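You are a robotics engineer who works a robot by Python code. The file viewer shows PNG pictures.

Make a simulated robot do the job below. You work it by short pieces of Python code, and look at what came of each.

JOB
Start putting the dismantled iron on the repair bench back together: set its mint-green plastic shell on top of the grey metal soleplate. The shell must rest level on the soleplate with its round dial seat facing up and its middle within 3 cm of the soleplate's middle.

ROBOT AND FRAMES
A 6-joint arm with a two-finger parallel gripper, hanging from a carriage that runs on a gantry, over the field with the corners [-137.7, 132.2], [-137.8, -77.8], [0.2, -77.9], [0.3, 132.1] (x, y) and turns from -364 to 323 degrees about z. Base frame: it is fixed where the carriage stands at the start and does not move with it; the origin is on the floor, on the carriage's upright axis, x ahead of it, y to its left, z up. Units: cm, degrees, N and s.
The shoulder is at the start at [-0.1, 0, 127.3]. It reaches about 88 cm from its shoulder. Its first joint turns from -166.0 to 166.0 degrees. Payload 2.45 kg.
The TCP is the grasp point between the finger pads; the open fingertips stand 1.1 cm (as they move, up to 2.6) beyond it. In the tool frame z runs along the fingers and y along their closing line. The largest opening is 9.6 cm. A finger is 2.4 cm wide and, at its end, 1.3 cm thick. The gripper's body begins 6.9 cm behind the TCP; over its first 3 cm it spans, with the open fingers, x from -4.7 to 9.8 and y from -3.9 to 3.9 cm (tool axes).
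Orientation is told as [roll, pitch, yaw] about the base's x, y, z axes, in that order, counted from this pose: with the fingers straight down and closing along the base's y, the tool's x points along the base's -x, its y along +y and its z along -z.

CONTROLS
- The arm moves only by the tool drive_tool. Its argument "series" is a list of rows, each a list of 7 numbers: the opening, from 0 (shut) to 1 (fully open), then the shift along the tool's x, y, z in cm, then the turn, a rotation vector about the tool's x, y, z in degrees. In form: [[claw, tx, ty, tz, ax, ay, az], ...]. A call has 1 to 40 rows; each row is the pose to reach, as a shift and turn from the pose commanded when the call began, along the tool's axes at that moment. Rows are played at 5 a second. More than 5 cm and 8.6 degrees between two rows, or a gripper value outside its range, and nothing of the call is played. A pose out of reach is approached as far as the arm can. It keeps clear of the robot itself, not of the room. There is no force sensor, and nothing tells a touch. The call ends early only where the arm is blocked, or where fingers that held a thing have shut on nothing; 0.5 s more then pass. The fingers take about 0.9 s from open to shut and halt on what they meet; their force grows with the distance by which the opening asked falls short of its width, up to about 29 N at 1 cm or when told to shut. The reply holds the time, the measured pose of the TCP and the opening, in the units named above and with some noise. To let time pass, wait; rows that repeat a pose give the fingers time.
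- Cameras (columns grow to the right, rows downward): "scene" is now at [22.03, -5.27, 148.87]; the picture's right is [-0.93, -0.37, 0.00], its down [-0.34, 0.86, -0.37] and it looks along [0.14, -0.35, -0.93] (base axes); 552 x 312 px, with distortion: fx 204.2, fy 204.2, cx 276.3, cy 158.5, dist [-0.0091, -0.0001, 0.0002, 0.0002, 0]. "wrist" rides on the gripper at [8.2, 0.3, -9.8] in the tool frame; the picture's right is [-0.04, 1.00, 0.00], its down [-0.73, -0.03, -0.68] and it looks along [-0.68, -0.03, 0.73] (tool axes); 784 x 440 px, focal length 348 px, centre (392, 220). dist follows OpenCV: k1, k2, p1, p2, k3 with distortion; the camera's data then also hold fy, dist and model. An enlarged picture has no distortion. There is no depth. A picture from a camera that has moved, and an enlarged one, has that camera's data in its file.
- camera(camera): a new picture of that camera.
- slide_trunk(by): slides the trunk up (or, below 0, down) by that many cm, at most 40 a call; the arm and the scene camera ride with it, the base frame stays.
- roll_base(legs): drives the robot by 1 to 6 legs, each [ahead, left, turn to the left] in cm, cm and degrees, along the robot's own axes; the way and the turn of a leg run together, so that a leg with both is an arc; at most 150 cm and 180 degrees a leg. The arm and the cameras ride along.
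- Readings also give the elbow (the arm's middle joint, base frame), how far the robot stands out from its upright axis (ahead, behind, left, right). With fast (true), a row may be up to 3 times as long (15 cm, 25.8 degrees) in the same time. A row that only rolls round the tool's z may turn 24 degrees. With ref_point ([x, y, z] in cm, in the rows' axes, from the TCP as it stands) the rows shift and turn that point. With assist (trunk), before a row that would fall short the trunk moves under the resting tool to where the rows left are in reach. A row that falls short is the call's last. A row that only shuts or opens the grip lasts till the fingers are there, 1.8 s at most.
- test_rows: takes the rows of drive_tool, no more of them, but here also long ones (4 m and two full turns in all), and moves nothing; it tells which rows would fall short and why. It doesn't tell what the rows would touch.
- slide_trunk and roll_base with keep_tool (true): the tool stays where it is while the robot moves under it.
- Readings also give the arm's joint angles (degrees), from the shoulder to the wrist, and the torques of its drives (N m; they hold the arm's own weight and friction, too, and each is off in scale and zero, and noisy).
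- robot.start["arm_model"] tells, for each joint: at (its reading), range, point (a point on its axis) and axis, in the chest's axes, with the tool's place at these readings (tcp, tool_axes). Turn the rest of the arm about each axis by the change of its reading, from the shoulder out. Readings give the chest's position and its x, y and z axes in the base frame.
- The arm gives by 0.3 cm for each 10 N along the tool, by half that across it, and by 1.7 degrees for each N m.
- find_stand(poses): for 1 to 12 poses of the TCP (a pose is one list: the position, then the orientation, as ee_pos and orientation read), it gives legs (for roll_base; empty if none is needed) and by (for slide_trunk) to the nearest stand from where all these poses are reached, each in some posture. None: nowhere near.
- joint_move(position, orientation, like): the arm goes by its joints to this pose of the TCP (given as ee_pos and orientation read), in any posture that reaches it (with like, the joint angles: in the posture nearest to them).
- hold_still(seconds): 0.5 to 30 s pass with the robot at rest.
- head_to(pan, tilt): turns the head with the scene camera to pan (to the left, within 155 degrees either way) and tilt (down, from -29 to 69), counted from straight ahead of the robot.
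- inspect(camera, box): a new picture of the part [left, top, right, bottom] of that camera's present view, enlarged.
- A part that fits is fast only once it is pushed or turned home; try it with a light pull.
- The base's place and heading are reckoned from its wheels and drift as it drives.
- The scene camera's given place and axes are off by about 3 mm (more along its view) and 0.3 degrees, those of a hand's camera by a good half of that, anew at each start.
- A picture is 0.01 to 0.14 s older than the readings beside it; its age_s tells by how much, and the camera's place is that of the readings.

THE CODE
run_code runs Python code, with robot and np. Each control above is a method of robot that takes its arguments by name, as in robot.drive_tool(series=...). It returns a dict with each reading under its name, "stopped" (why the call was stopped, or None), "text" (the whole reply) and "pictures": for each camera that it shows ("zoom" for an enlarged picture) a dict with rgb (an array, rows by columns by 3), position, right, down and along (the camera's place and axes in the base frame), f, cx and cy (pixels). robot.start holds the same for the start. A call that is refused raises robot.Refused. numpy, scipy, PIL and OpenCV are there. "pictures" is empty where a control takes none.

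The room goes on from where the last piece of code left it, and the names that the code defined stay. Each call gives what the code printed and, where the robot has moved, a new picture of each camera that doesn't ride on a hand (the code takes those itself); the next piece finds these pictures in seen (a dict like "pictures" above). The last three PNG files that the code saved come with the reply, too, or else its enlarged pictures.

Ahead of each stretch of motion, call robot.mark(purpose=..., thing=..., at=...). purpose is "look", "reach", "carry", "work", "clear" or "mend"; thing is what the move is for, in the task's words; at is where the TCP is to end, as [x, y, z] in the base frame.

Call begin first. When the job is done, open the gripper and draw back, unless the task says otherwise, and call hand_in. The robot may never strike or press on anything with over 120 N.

Request:
begin()

```text
The code runs in /workdir/runs/start0.
time: 0.0
ee_pos: [32.9, 13.45, 78.9]
orientation: [-0.1, 0.1, 0.0]
gripper_width: 9.6
joint angles: [-22.3, 4.4, 0.0, 109.2, 0.0, -113.5, 22.3]
joint torques: [0.63, 10.31, -0.32, 6.43, 0.01, 0.01, -0.15]
elbow: [5.63, 2.68, 92.48]
trunk travel left (down, up): [-30.7, 29.5]
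robot x, y, heading: [-0.3, -0.18, -0.0]
stands out: [38.0, 9.4, 20.5, 10.7]
chest position: [-0.04, -0.03, 127.27]
chest axes: [[1.0, 0.0, 0.0], [0.0, 1.0, 0.0], [0.0, 0.0, 1.0]]
head pan, tilt: [-68.4, 68.2]
at 0 s; pictures: scene
```

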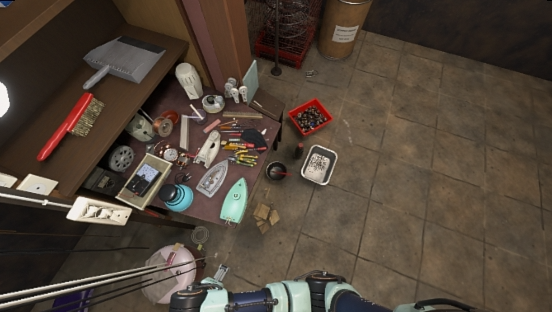

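```python
import json
print({k:v for k,v in robot.start.items() if k not in('pictures','text')})
from PIL import Image
s=robot.start['pictures']['scene']
print({k:v for k,v in s.items() if k!='rgb'})
Image.fromarray(s['rgb']).resize((1656,936),Image.LANCZOS).save('s0.png')
r=robot.inspect(camera='scene',box=[170,140,280,240])
z0=r['pictures']['zoom'];print({k:v for k,v in z0.items() if k!='rgb'},z0['rgb'].shape)
Image.fromarray(z0['rgb']).save('z0.png')
r=robot.camera(camera='wrist')
w0=r['pictures']['wrist'];print({k:v for k,v in w0.items() if k!='rgb'})
Image.fromarray(w0['rgb']).save('w0.png')
```

```text
{'stopped': None, 'time': 0.0, 'ee_pos': [32.9, 13.45, 78.9], 'orientation': [-0.1, 0.1, 0.0], 'gripper_width': 9.6, 'joint angles': [-22.3, 4.4, 0.0, 109.2, 0.0, -113.5, 22.3], 'joint torques': [0.63, 10.31, -0.32, 6.43, 0.01, 0.01, -0.15], 'elbow': [5.63, 2.68, 92.48], 'trunk travel left (down, up)': [-30.7, 29.5], 'robot x, y, heading': [-0.3, -0.18, -0.0], 'stands out': [38.0, 9.4, 20.5, 10.7], 'chest position': [-0.04, -0.03, 127.27], 'chest axes': [[1.0, 0.0, 0.0], [0.0, 1.0, 0.0], [0.0, 0.0, 1.0]], 'head pan, tilt': [-68.4, 68.2], 'arm_model': {'at': [-22.28, 4.35, 0.0, 109.18, 0.0, -113.54, 22.28], 'range': [[-164.0, 164.0], [-66.0, 124.0], [0.0, 0.0], [2.0, 147.0], [-164.0, 164.0], [-115.0, 55.0], [-172.0, 172.0]], 'point': [[0.0, 0.0, 10.09], [0.0, 0.0, 0.0], [0.75, 0.31, -10.59], [5.85, 2.4, -35.02], [15.45, 6.33, -34.48], [32.99, 13.51, -26.22], [32.99, 13.51, -33.22]], 'axis': [[0.0, 0.0, -1.0], [0.3791, -0.9254, 0.0], [0.0, 0.0, 0.0], [0.3791, -0.9254, 0.0], [0.8484, 0.3476, 0.3993], [0.3791, -0.9254, 0.0], [0.0, 0.0, -1.0]], 'slides': [False, False, False, False, False, False, False], 'tcp': [32.99, 13.51, -48.38], 'tool_axes': [[-1.0, 0.0, 0.0], [0.0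, 1.0, 0.0], [0.0, 0.0, -1.0]]}}
{'position': array([ 22.03,  -5.27, 148.87]), 'right': array([-0.93  , -0.3675,  0.    ]), 'down': array([-0.3412,  0.8634, -0.3717]), 'along': array([ 0.1366, -0.3457, -0.9284]), 'f': 204.2, 'cx': 276.3, 'cy': 158.5, 'fy': 204.2, 'dist': array([-0.0091, -0.0001,  0.0002,  0.0002,  0.    ]), 'model': 'radial', 'age_s': 0.021}
{'position': array([ 22.03,  -5.27, 148.87]), 'right': array([-0.93  , -0.3675,  0.    ]), 'down': array([-0.3412,  0.8634, -0.3717]), 'along': array([ 0.1366, -0.3457, -0.9284]), 'f': 639.9, 'cx': 437.3, 'cy': 58.0, 'age_s': 0.021} (315, 552, 3)
{'position': array([24.68, 13.87, 88.65]), 'right': array([3.970e-02, 9.992e-01, 4.000e-04]), 'down': array([ 0.733 , -0.0293,  0.6797]), 'along': array([ 0.6791, -0.0267, -0.7336]), 'f': 347.9, 'cx': 392.0, 'cy': 220.0, 'age_s': 0.044}
at 0 s; pictures: s0.png, z0.png, w0.png
```

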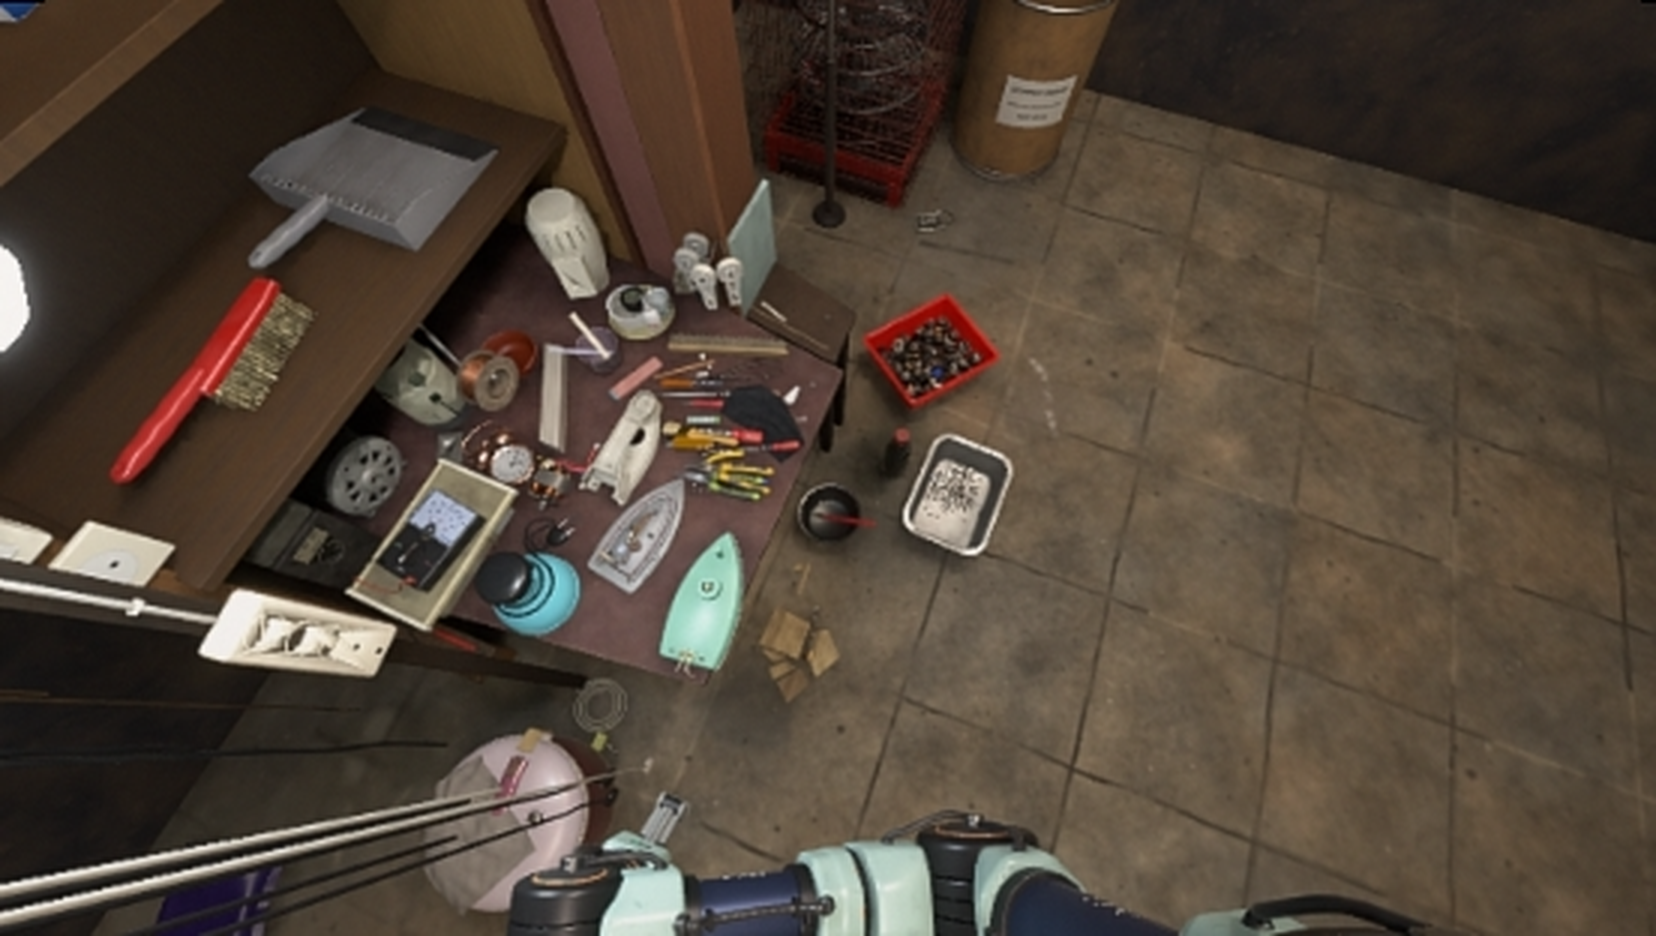

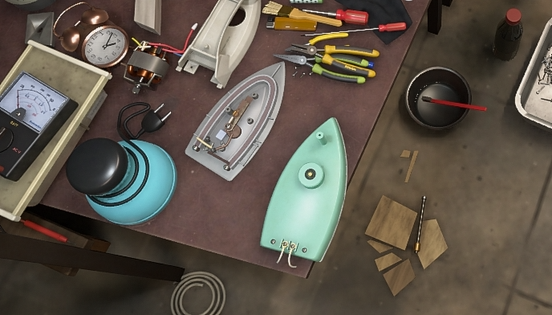

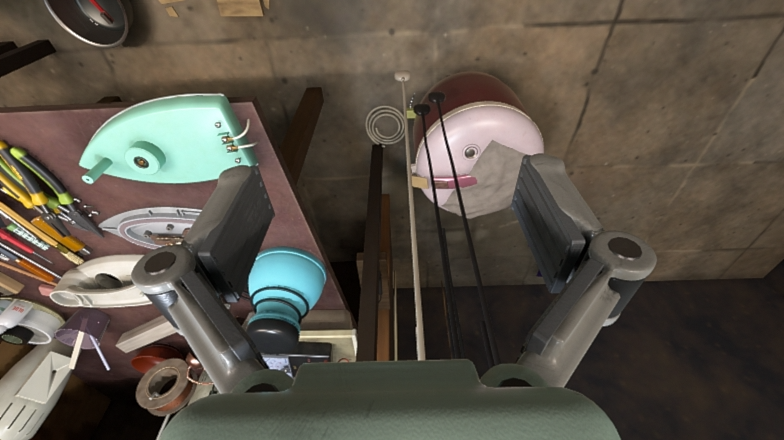

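```python
def zoom(cam,box,name,scale=2):
    r=robot.inspect(camera=cam,box=box)
    z=r['pictures']['zoom']
    im=Image.fromarray(z['rgb']); im.resize((im.width*scale,im.height*scale),Image.LANCZOS).save(name+'.png')
    print(name,{k:v for k,v in z.items() if k!='rgb'},z['rgb'].shape)
    return z
za=zoom('scene',[186,174,278,226],'za',3)
zb=zoom('scene',[166,152,258,204],'zb',3)
zc=zoom('wrist',[60,75,280,200],'zc',2)
```

```text
za {'position': array([ 22.03,  -5.27, 148.87]), 'right': array([-0.93  , -0.3675,  0.    ]), 'down': array([-0.3412,  0.8634, -0.3717]), 'along': array([ 0.1366, -0.3457, -0.9284]), 'f': 1220.7, 'cx': 541.5, 'cy': -91.4, 'age_s': 0.021} (315, 552, 3)
zb {'position': array([ 22.03,  -5.27, 148.87]), 'right': array([-0.93  , -0.3675,  0.    ]), 'down': array([-0.3412,  0.8634, -0.3717]), 'along': array([ 0.1366, -0.3457, -0.9284]), 'f': 1219.6, 'cx': 661.2, 'cy': 40.4, 'age_s': 0.021} (315, 552, 3)
zc {'position': array([24.68, 13.87, 88.65]), 'right': array([3.970e-02, 9.992e-01, 4.000e-04]), 'down': array([ 0.733 , -0.0293,  0.6797]), 'along': array([ 0.6791, -0.0267, -0.7336]), 'f': 1224.7, 'cx': 1173.4, 'cy': 510.4, 'age_s': 0.044} (440, 784, 3)
at 0 s; pictures: za.png, zb.png, zc.png
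```

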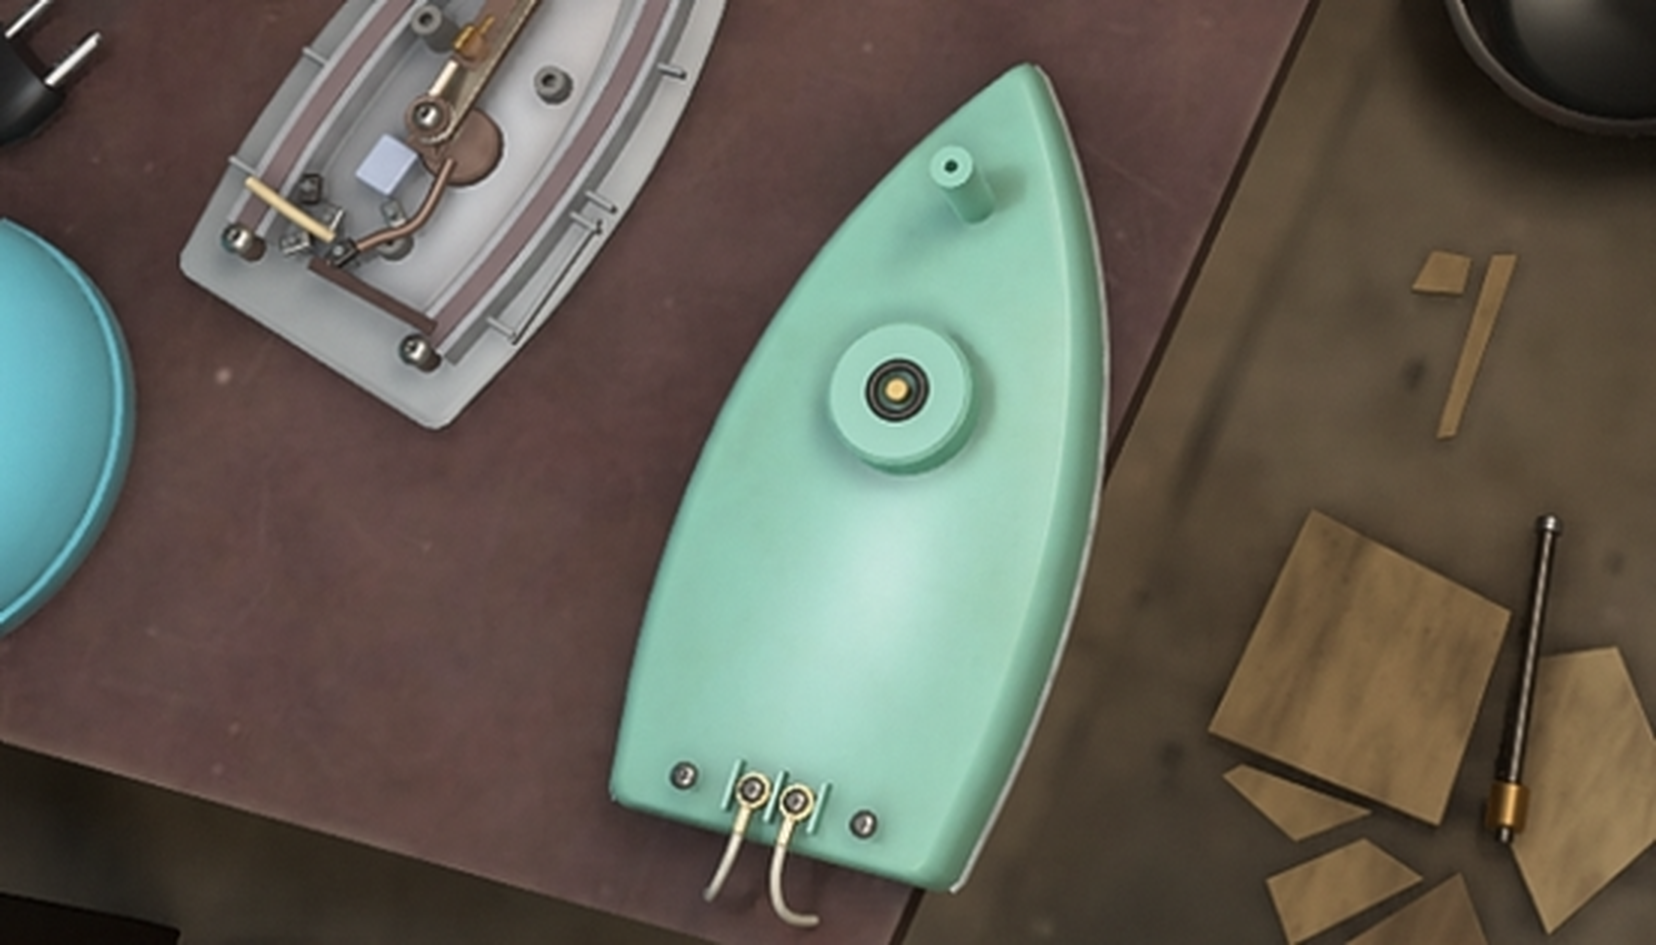

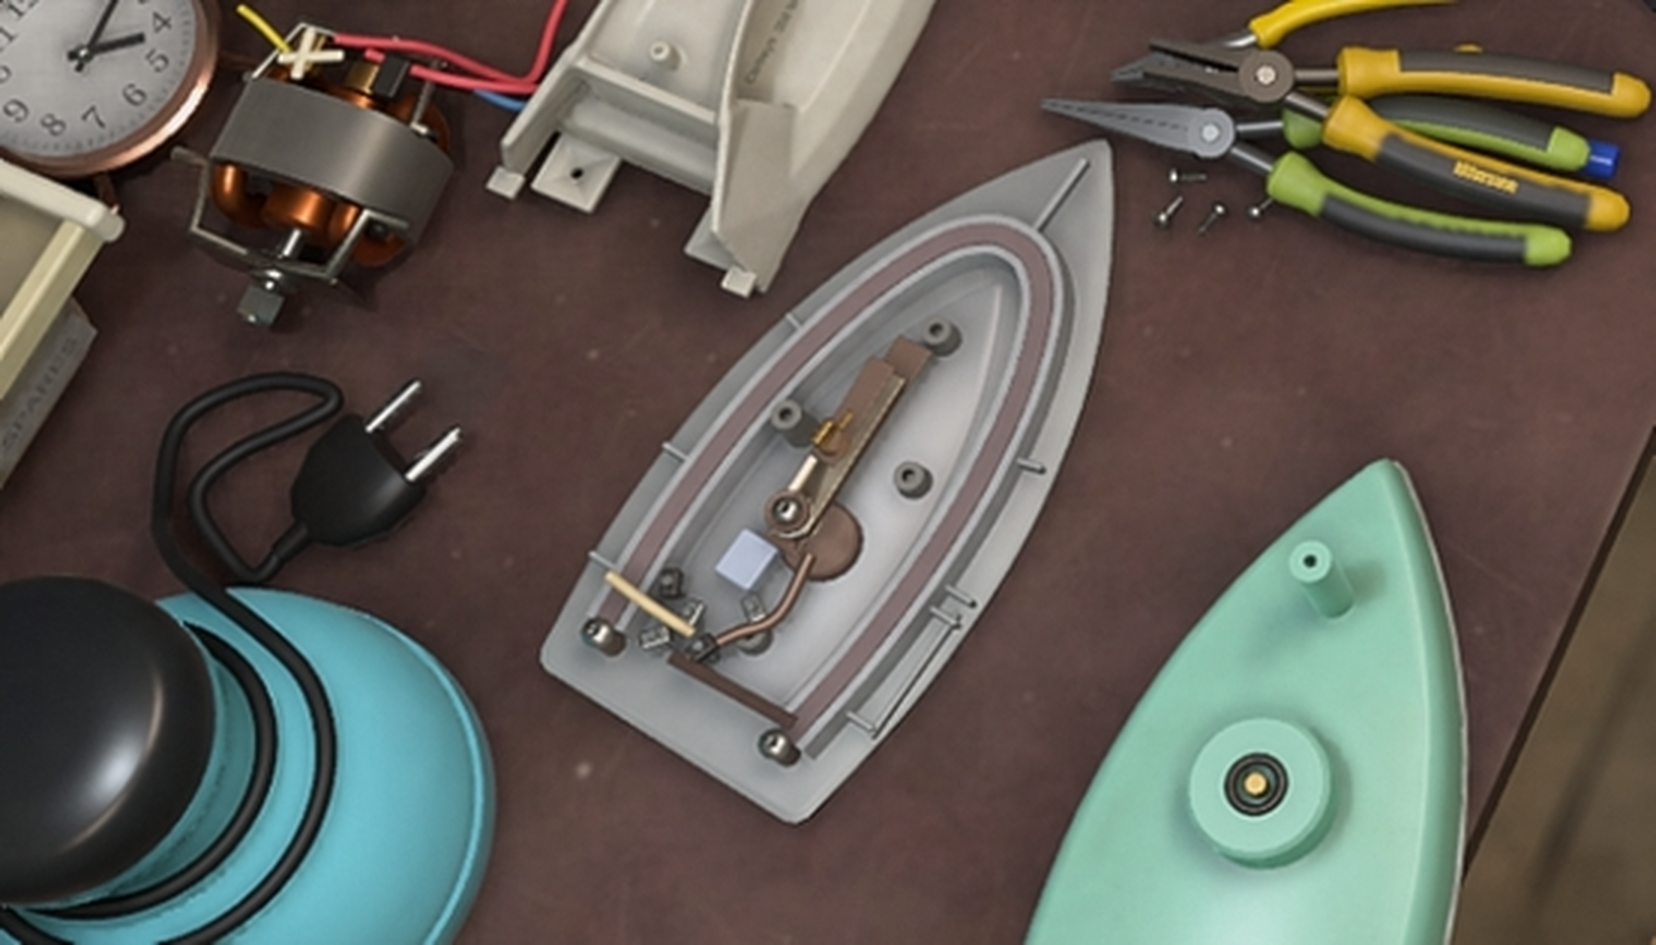

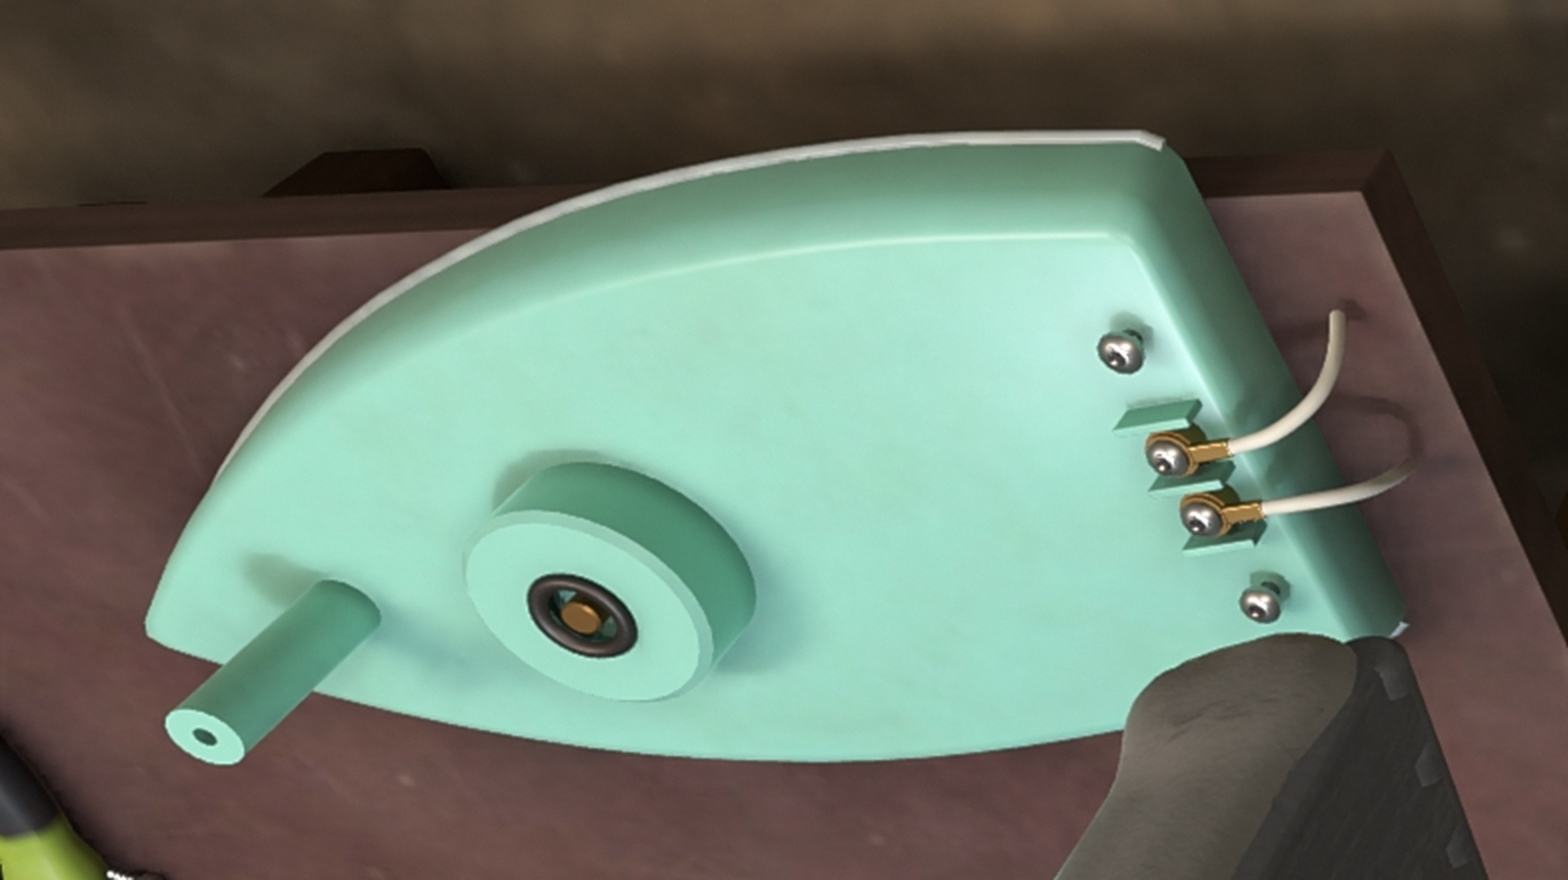

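```python
def ray(p,u,v,s=1):
    # pixel given in s-times upscaled image
    u=(u+0.5)/s-0.5; v=(v+0.5)/s-0.5
    d=p['along']+p['right']*(u-p['cx'])/p['f']+p['down']*(v-p['cy'])/p['f']
    return np.array(p['position'],float),d/np.linalg.norm(d)
def tri(*rs):
    A=np.zeros((3,3));b=np.zeros(3)
    for o,d in rs:
        M=np.eye(3)-np.outer(d,d);A+=M;b+=M@o
    x=np.linalg.solve(A,b)
    return x.round(2),[round(float(np.linalg.norm(np.cross(x-o,d))),2) for o,d in rs]
def atz(r,z):
    o,d=r; return (o+d*(z-o[2])/d[2])
def proj(p,x,s=1):
    d=np.array(x)-p['position'];zz=d@p['along']
    return (np.array([p['cx']+p['f']*(d@p['right'])/zz,p['cy']+p['f']*(d@p['down'])/zz])+.5)*s-.5
for n,a,c in [('dial',(897,389),(580,618)),('post',(951,166),(204,737)),('scrR',(863,824),(1120,355)),('scrL',(684,775),(1260,606)),('tR',(796,801),(1166,460)),('tL',(752,789),(1201,520)),('rear R bottom',(957,889),(1162,141)),('rearL',(612,797),(1405,627)),('wireR',(817,920),(1337,314)),('tip top',(1026,68),(148,632))]:
    print(n,tri(ray(za,*a,3),ray(zc,*c,2)))
print('table corner',tri(ray(z0,307,277),ray(zc,1362,193,2)))
zd=zoom('wrist',[80,185,220,265],'zd',2)
ze=zoom('scene',[60,60,300,250],'ze',3)
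```

```text
dial (array([ 46.57, -16.45,  54.06]), [0.22, 0.22])
post (array([ 47.27, -21.98,  56.15]), [0.22, 0.22])
scrR (array([42.89, -6.35, 52.74]), [0.24, 0.24])
scrL (array([47.69, -5.77, 52.63]), [0.23, 0.23])
tR (array([44.69, -6.23, 52.87]), [0.23, 0.23])
tL (array([45.88, -6.1 , 52.79]), [0.24, 0.24])
rear R bottom (array([40.54, -5.79, 50.05]), [0.21, 0.21])
rearL (array([49.87, -4.61, 50.08]), [0.23, 0.23])
wireR (array([43.51, -3.8 , 50.27]), [0.22, 0.22])
tip top (array([ 47.68, -25.92,  52.17]), [0.17, 0.17])
table corner (array([41.57, -3.01, 49.71]), [0.12, 0.12])
zd {'position': array([24.68, 13.87, 88.65]), 'right': array([3.970e-02, 9.992e-01, 4.000e-04]), 'down': array([ 0.733 , -0.0293,  0.6797]), 'along': array([ 0.6791, -0.0267, -0.7336]), 'f': 1913.6, 'cx': 1723.0, 'cy': 192.5, 'age_s': 0.044} (440, 784, 3)
ze {'position': array([ 22.03,  -5.27, 148.87]), 'right': array([-0.93  , -0.3675,  0.    ]), 'down': array([-0.3412,  0.8634, -0.3717]), 'along': array([ 0.1366, -0.3457, -0.9284]), 'f': 333.5, 'cx': 435.6, 'cy': 163.0, 'age_s': 0.021} (315, 552, 3)
at 0 s; pictures: zd.png, ze.png
```

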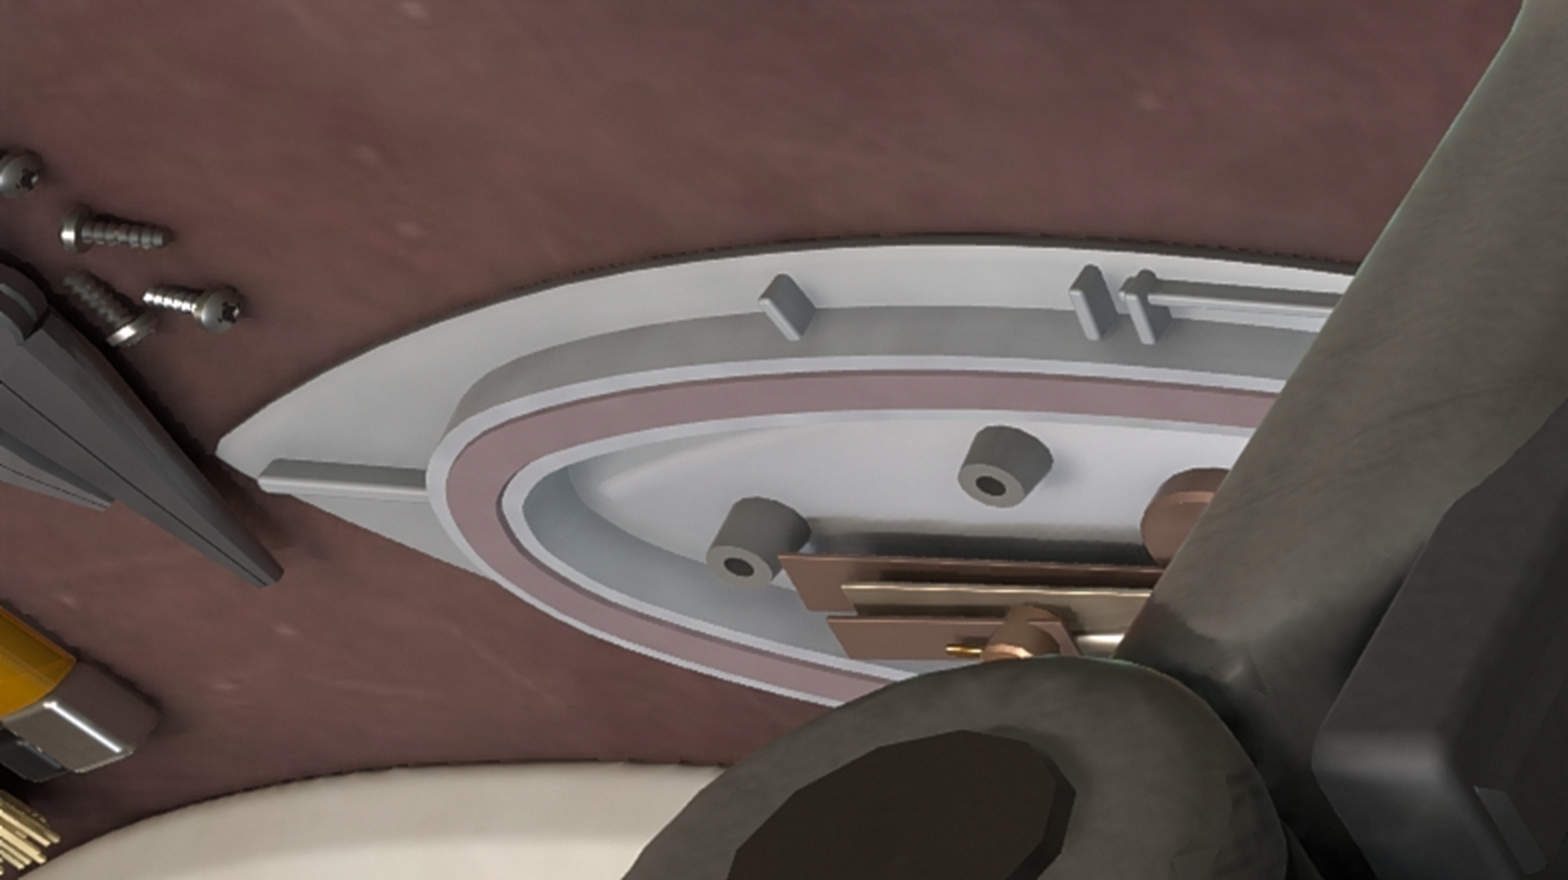

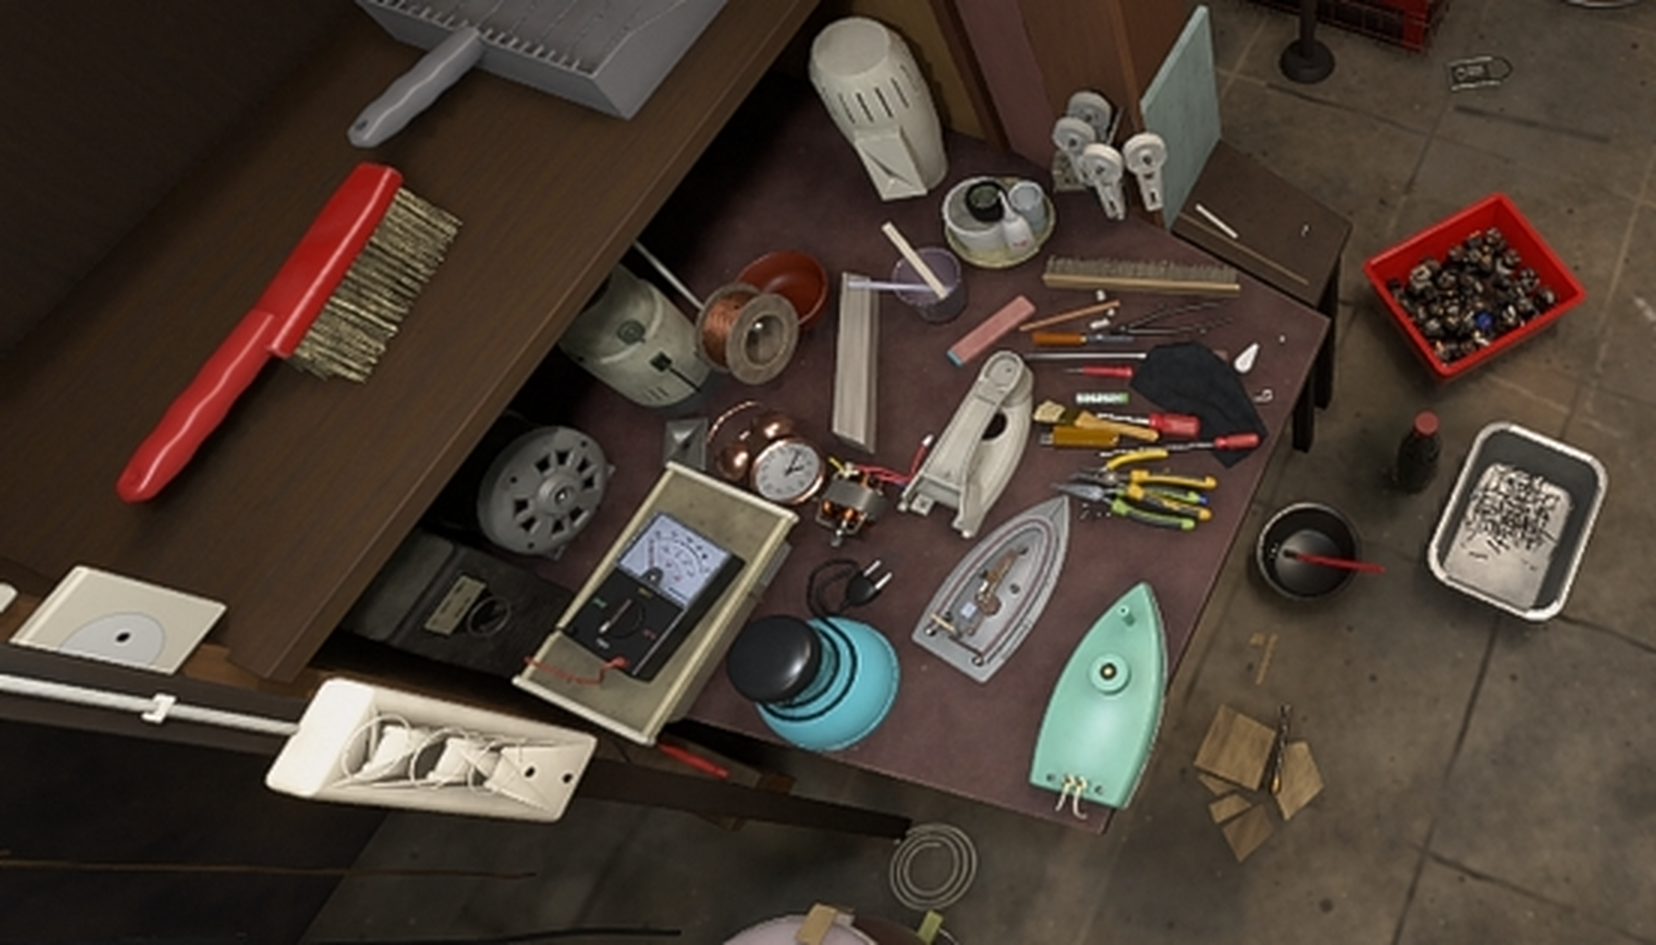

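```python
for n,a,c in [('tip',(1103,142),(217,448)),('boss1',(937,331),(738,567)),('boss2',(909,476),(990,485)),('plier tip',(1044,104),(268,584)),('rib',(1020,463),(797,337)),('ridge tip',(1084,161),(262,485)),('brass pin',(847,414),(948,651)),('ring front',(1030,225),(427,487))]:
    print(n,tri(ray(zb,*a,3),ray(zd,*c,2)))
for n,a,z in [('tip',(1103,142),50.2),('rearL',(538,664),50.2),('rearR',(795,829),50.2),('termL',(598,634),52),('termR',(775,746),52),('stack',(787,510),52.5),('handle corner',(750,295),50.5),('handle corner2',(495,192),50.5),('lamp edge',(495,810),51),('plug',(458,433),51)]:
    print(n,atz(ray(zb,*a,3),z).round(2))
for n,a,z in [('dialL',(830,390),53.9),('dialR',(965,390),53.9),('dialT',(898,323),53.9),('dialB',(898,458),53.9),('tipb',(1037,65),50.2),('rearR',(957,892),50.1),('rearL',(610,800),50.1),('wR',(1093,540),50.1),('wL',(690,480),52.2)]:
    print(n,atz(ray(za,*a,3),z).round(2))
print('post base',tri(ray(za,974,203,3),ray(zc,343,610,2)))
print('lamp top',tri(ray(ze,775,658,3),ray(w0,274,338)))
# orthographic views
import cv2
def ortho(p,z,x0,x1,y0,y1,s=30):
    xs=np.arange(x0,x1,1/s);ys=np.arange(y1,y0,-1/s)
    X,Y=np.meshgrid(xs,ys);D=np.stack([X,Y,np.full_like(X,z)],-1)-p['position']
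    zz=D@p['along'];u=p['cx']+p['f']*(D@p['right'])/zz;v=p['cy']+p['f']*(D@p['down'])/zz
    im=cv2.remap(p['rgb'],u.astype('f4'),v.astype('f4'),cv2.INTER_CUBIC)
    for x in range(int(x0),int(x1)+1):
        if x%5==0: cv2.line(im,(int((x-x0)*s),0),(int((x-x0)*s),im.shape[0]),(255,255,0),1);cv2.putText(im,str(x),(int((x-x0)*s)+2,12),0,.45,(255,255,0))
    for y in range(int(y0),int(y1)+1):
        if y%5==0: cv2.line(im,(0,int((y1-y)*s)),(im.shape[1],int((y1-y)*s)),(255,255,0),1);cv2.putText(im,str(y),(2,int((y1-y)*s)-2),0,.45,(255,255,0))
    return im
Image.fromarray(ortho(z0,50.2,35,80,-42,2,22)).save('o1.png')
Image.fromarray(np.hstack([ortho(za,52.3,38,55,-29,-1),ortho(zc,52.3,38,55,-29,-1)])).save('o2.png')
```

```text
tip (array([ 59.75, -32.1 ,  50.41]), [0.27, 0.27])
boss1 (array([ 61.16, -24.97,  51.53]), [0.19, 0.19])
boss2 (array([ 60.02, -20.99,  51.25]), [0.2, 0.2])
plier tip (array([ 61.74, -32.34,  50.99]), [0.17, 0.17])
rib (array([ 57.43, -22.47,  51.01]), [0.19, 0.19])
ridge tip (array([ 59.82, -31.18,  51.04]), [0.2, 0.2])
brass pin (array([ 61.83, -21.73,  52.66]), [0.25, 0.25])
ring front (array([ 60.21, -28.97,  50.96]), [0.4, 0.4])
tip [ 60.08 -32.05  50.2 ]
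rearL [ 67.56 -12.55  50.2 ]
rearR [ 58.83 -11.13  50.2 ]
termL [ 65.64 -13.73  52.  ]
termR [ 59.72 -12.79  52.  ]
stack [ 62.34 -18.6   52.5 ]
handle corner [ 67.19 -24.08  50.5 ]
handle corner2 [ 75.52 -24.16  50.5 ]
lamp edge [66.25 -8.58 51.  ]
plug [ 72.56 -17.4   51.  ]
dialL [ 48.43 -15.71  53.9 ]
dialR [ 45.16 -17.01  53.9 ]
dialT [ 47.56 -17.96  53.9 ]
dialB [ 46.02 -14.77  53.9 ]
tipb [ 48.12 -26.48  50.2 ]
rearR [40.7  -5.64 50.1 ]
rearL [50.07 -4.39 50.1 ]
wR [ 41.19 -15.09  50.1 ]
wL [ 51.28 -12.41  52.2 ]
post base (array([ 47.27, -21.94,  52.42]), [0.22, 0.22])
lamp top (array([72.14, -5.67, 62.5 ]), [0.04, 0.04])
at 0 s; pictures: o1.png, o2.png
```

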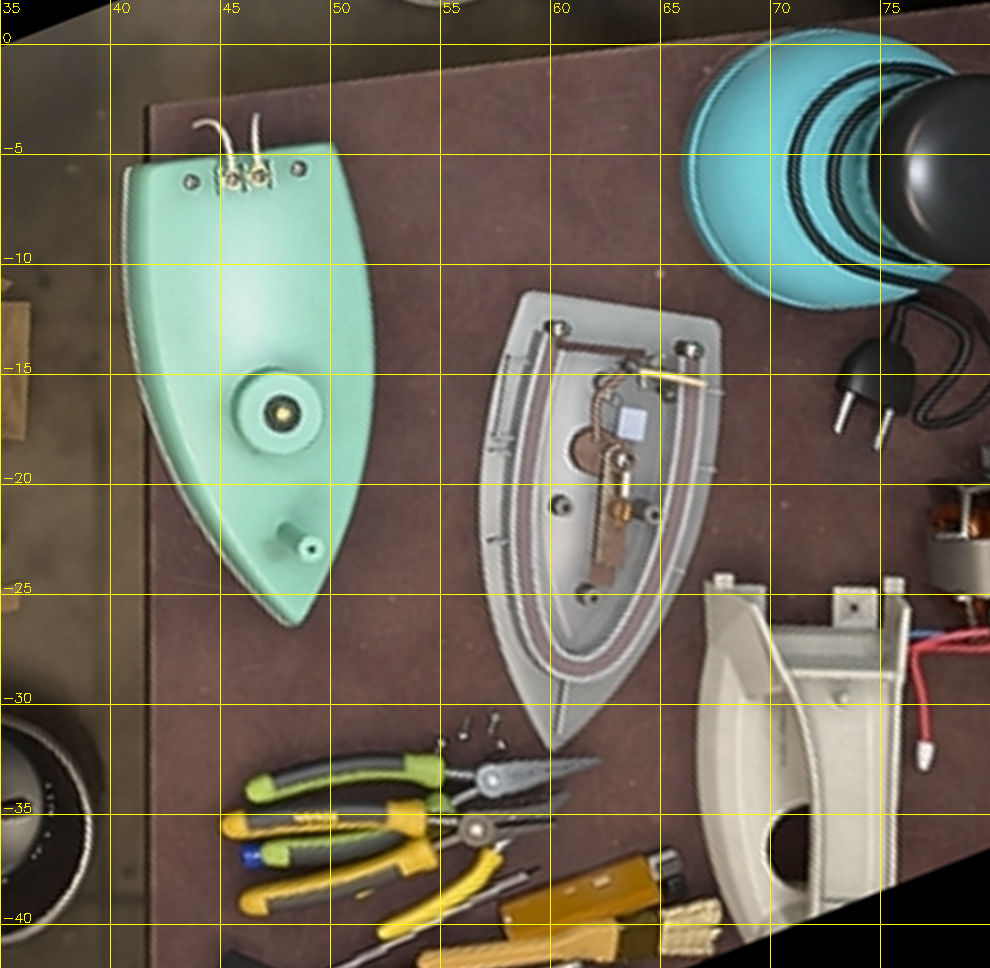

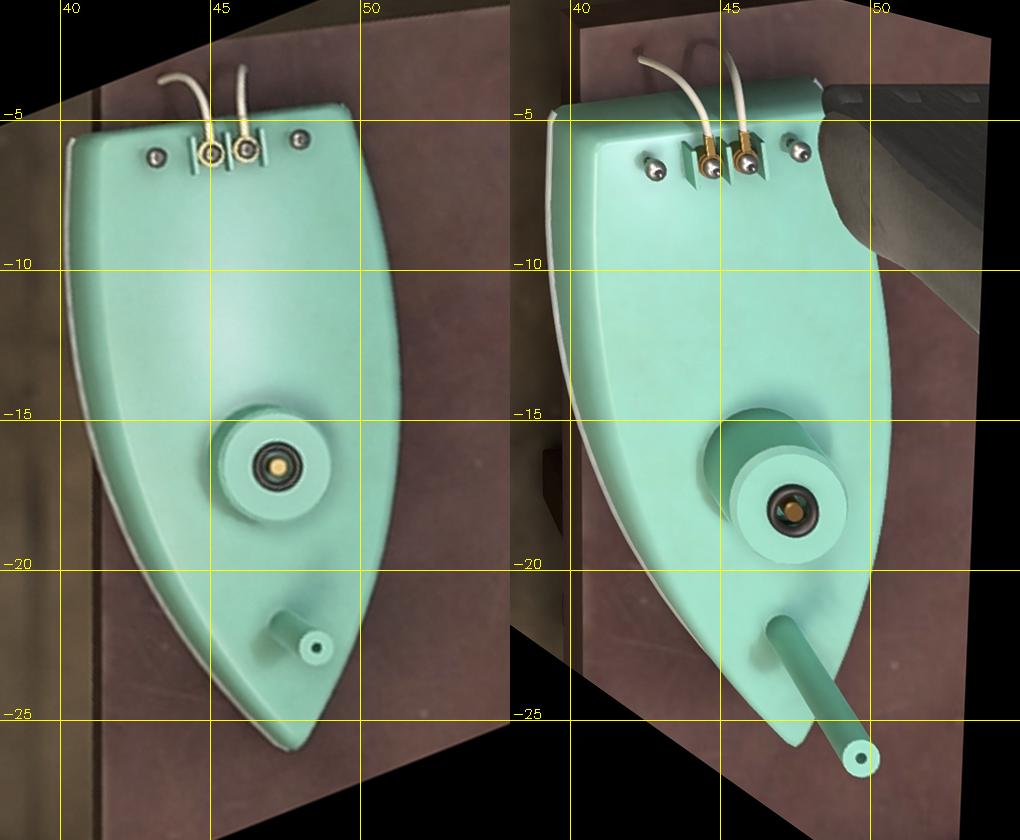

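```python
def atx(r,x):
    o,d=r; return o+d*(x-o[0])/d[0]
print('post foot',tri(ray(ze,908,828,3),ray(w0,377,146)))
print('white cable foot',tri(ray(s,648,766,3),ray(w0,402,77)))
print('black cable foot',tri(ray(s,610,777,3),ray(w0,421,109)))
for z in (90,100,110,120):
    print(z,'shelf',atz(ray(ze,290,680,3),z).round(1),atz(ray(ze,820,0,3),z).round(1),'strip',atz(ray(ze,597,738,3),z).round(1),atz(ray(ze,325,680,3),z).round(1))
zf=zoom('wrist',[480,130,700,400],'zf',2)
zg=zoom('scene',[180,250,270,311],'zg',3)
poses=[[46.57,-16.45,55.0,0,0,7.1],[46.57,-16.45,63,0,0,7.1],[61.35,-22.3,62,0,0,-8.8],[61.35,-22.3,55,0,0,-8.8]]
r=robot.find_stand(poses=poses);print(r['text'])
for p in (-8,-15):
    r=robot.find_stand(poses=[q[:4]+[p,q[5]] for q in poses]);print(p,r['text'])
```

```text
post foot (array([77.26,  7.64,  0.37]), [0.21, 0.21])
white cable foot (array([52.02, 15.1 , 16.23]), [0.32, 0.32])
black cable foot (array([56.89, 18.76, 20.67]), [0.21, 0.21])
90 shelf [82.   6.1 90. ] [ 81.7 -51.8  90. ] strip [63.1  2.2 90. ] [80.1  5.3 90. ]
100 shelf [ 71.8   4.1 100. ] [ 71.6 -43.9 100. ] strip [ 56.2   0.9 100. ] [ 70.2   3.5 100. ]
110 shelf [ 61.6   2.2 110. ] [ 61.5 -36.  110. ] strip [ 49.2  -0.3 110. ] [ 60.4   1.7 110. ]
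120 shelf [ 51.4   0.3 120. ] [ 51.3 -28.1 120. ] strip [ 42.2  -1.6 120. ] [ 5.05e+01 -1.00e-01  1.20e+02]
zf {'position': array([24.68, 13.87, 88.65]), 'right': array([3.970e-02, 9.992e-01, 4.000e-04]), 'down': array([ 0.733 , -0.0293,  0.6797]), 'along': array([ 0.6791, -0.0267, -0.7336]), 'f': 567.0, 'cx': 145.2, 'cy': 146.7, 'age_s': 0.044} (440, 784, 3)
zg {'position': array([ 22.03,  -5.27, 148.87]), 'right': array([-0.93  , -0.3675,  0.    ]), 'down': array([-0.3412,  0.8634, -0.3717]), 'along': array([ 0.1366, -0.3457, -0.9284]), 'f': 1036.8, 'cx': 538.3, 'cy': -465.5, 'age_s': 0.021} (315, 552, 3)
legs: None
by: None
-8 legs: None
by: None
-15 legs: [[-0.01, -37.5, 0.0]]
by: -30.0
at 0 s; pictures: scene, zf.png, zg.png
```

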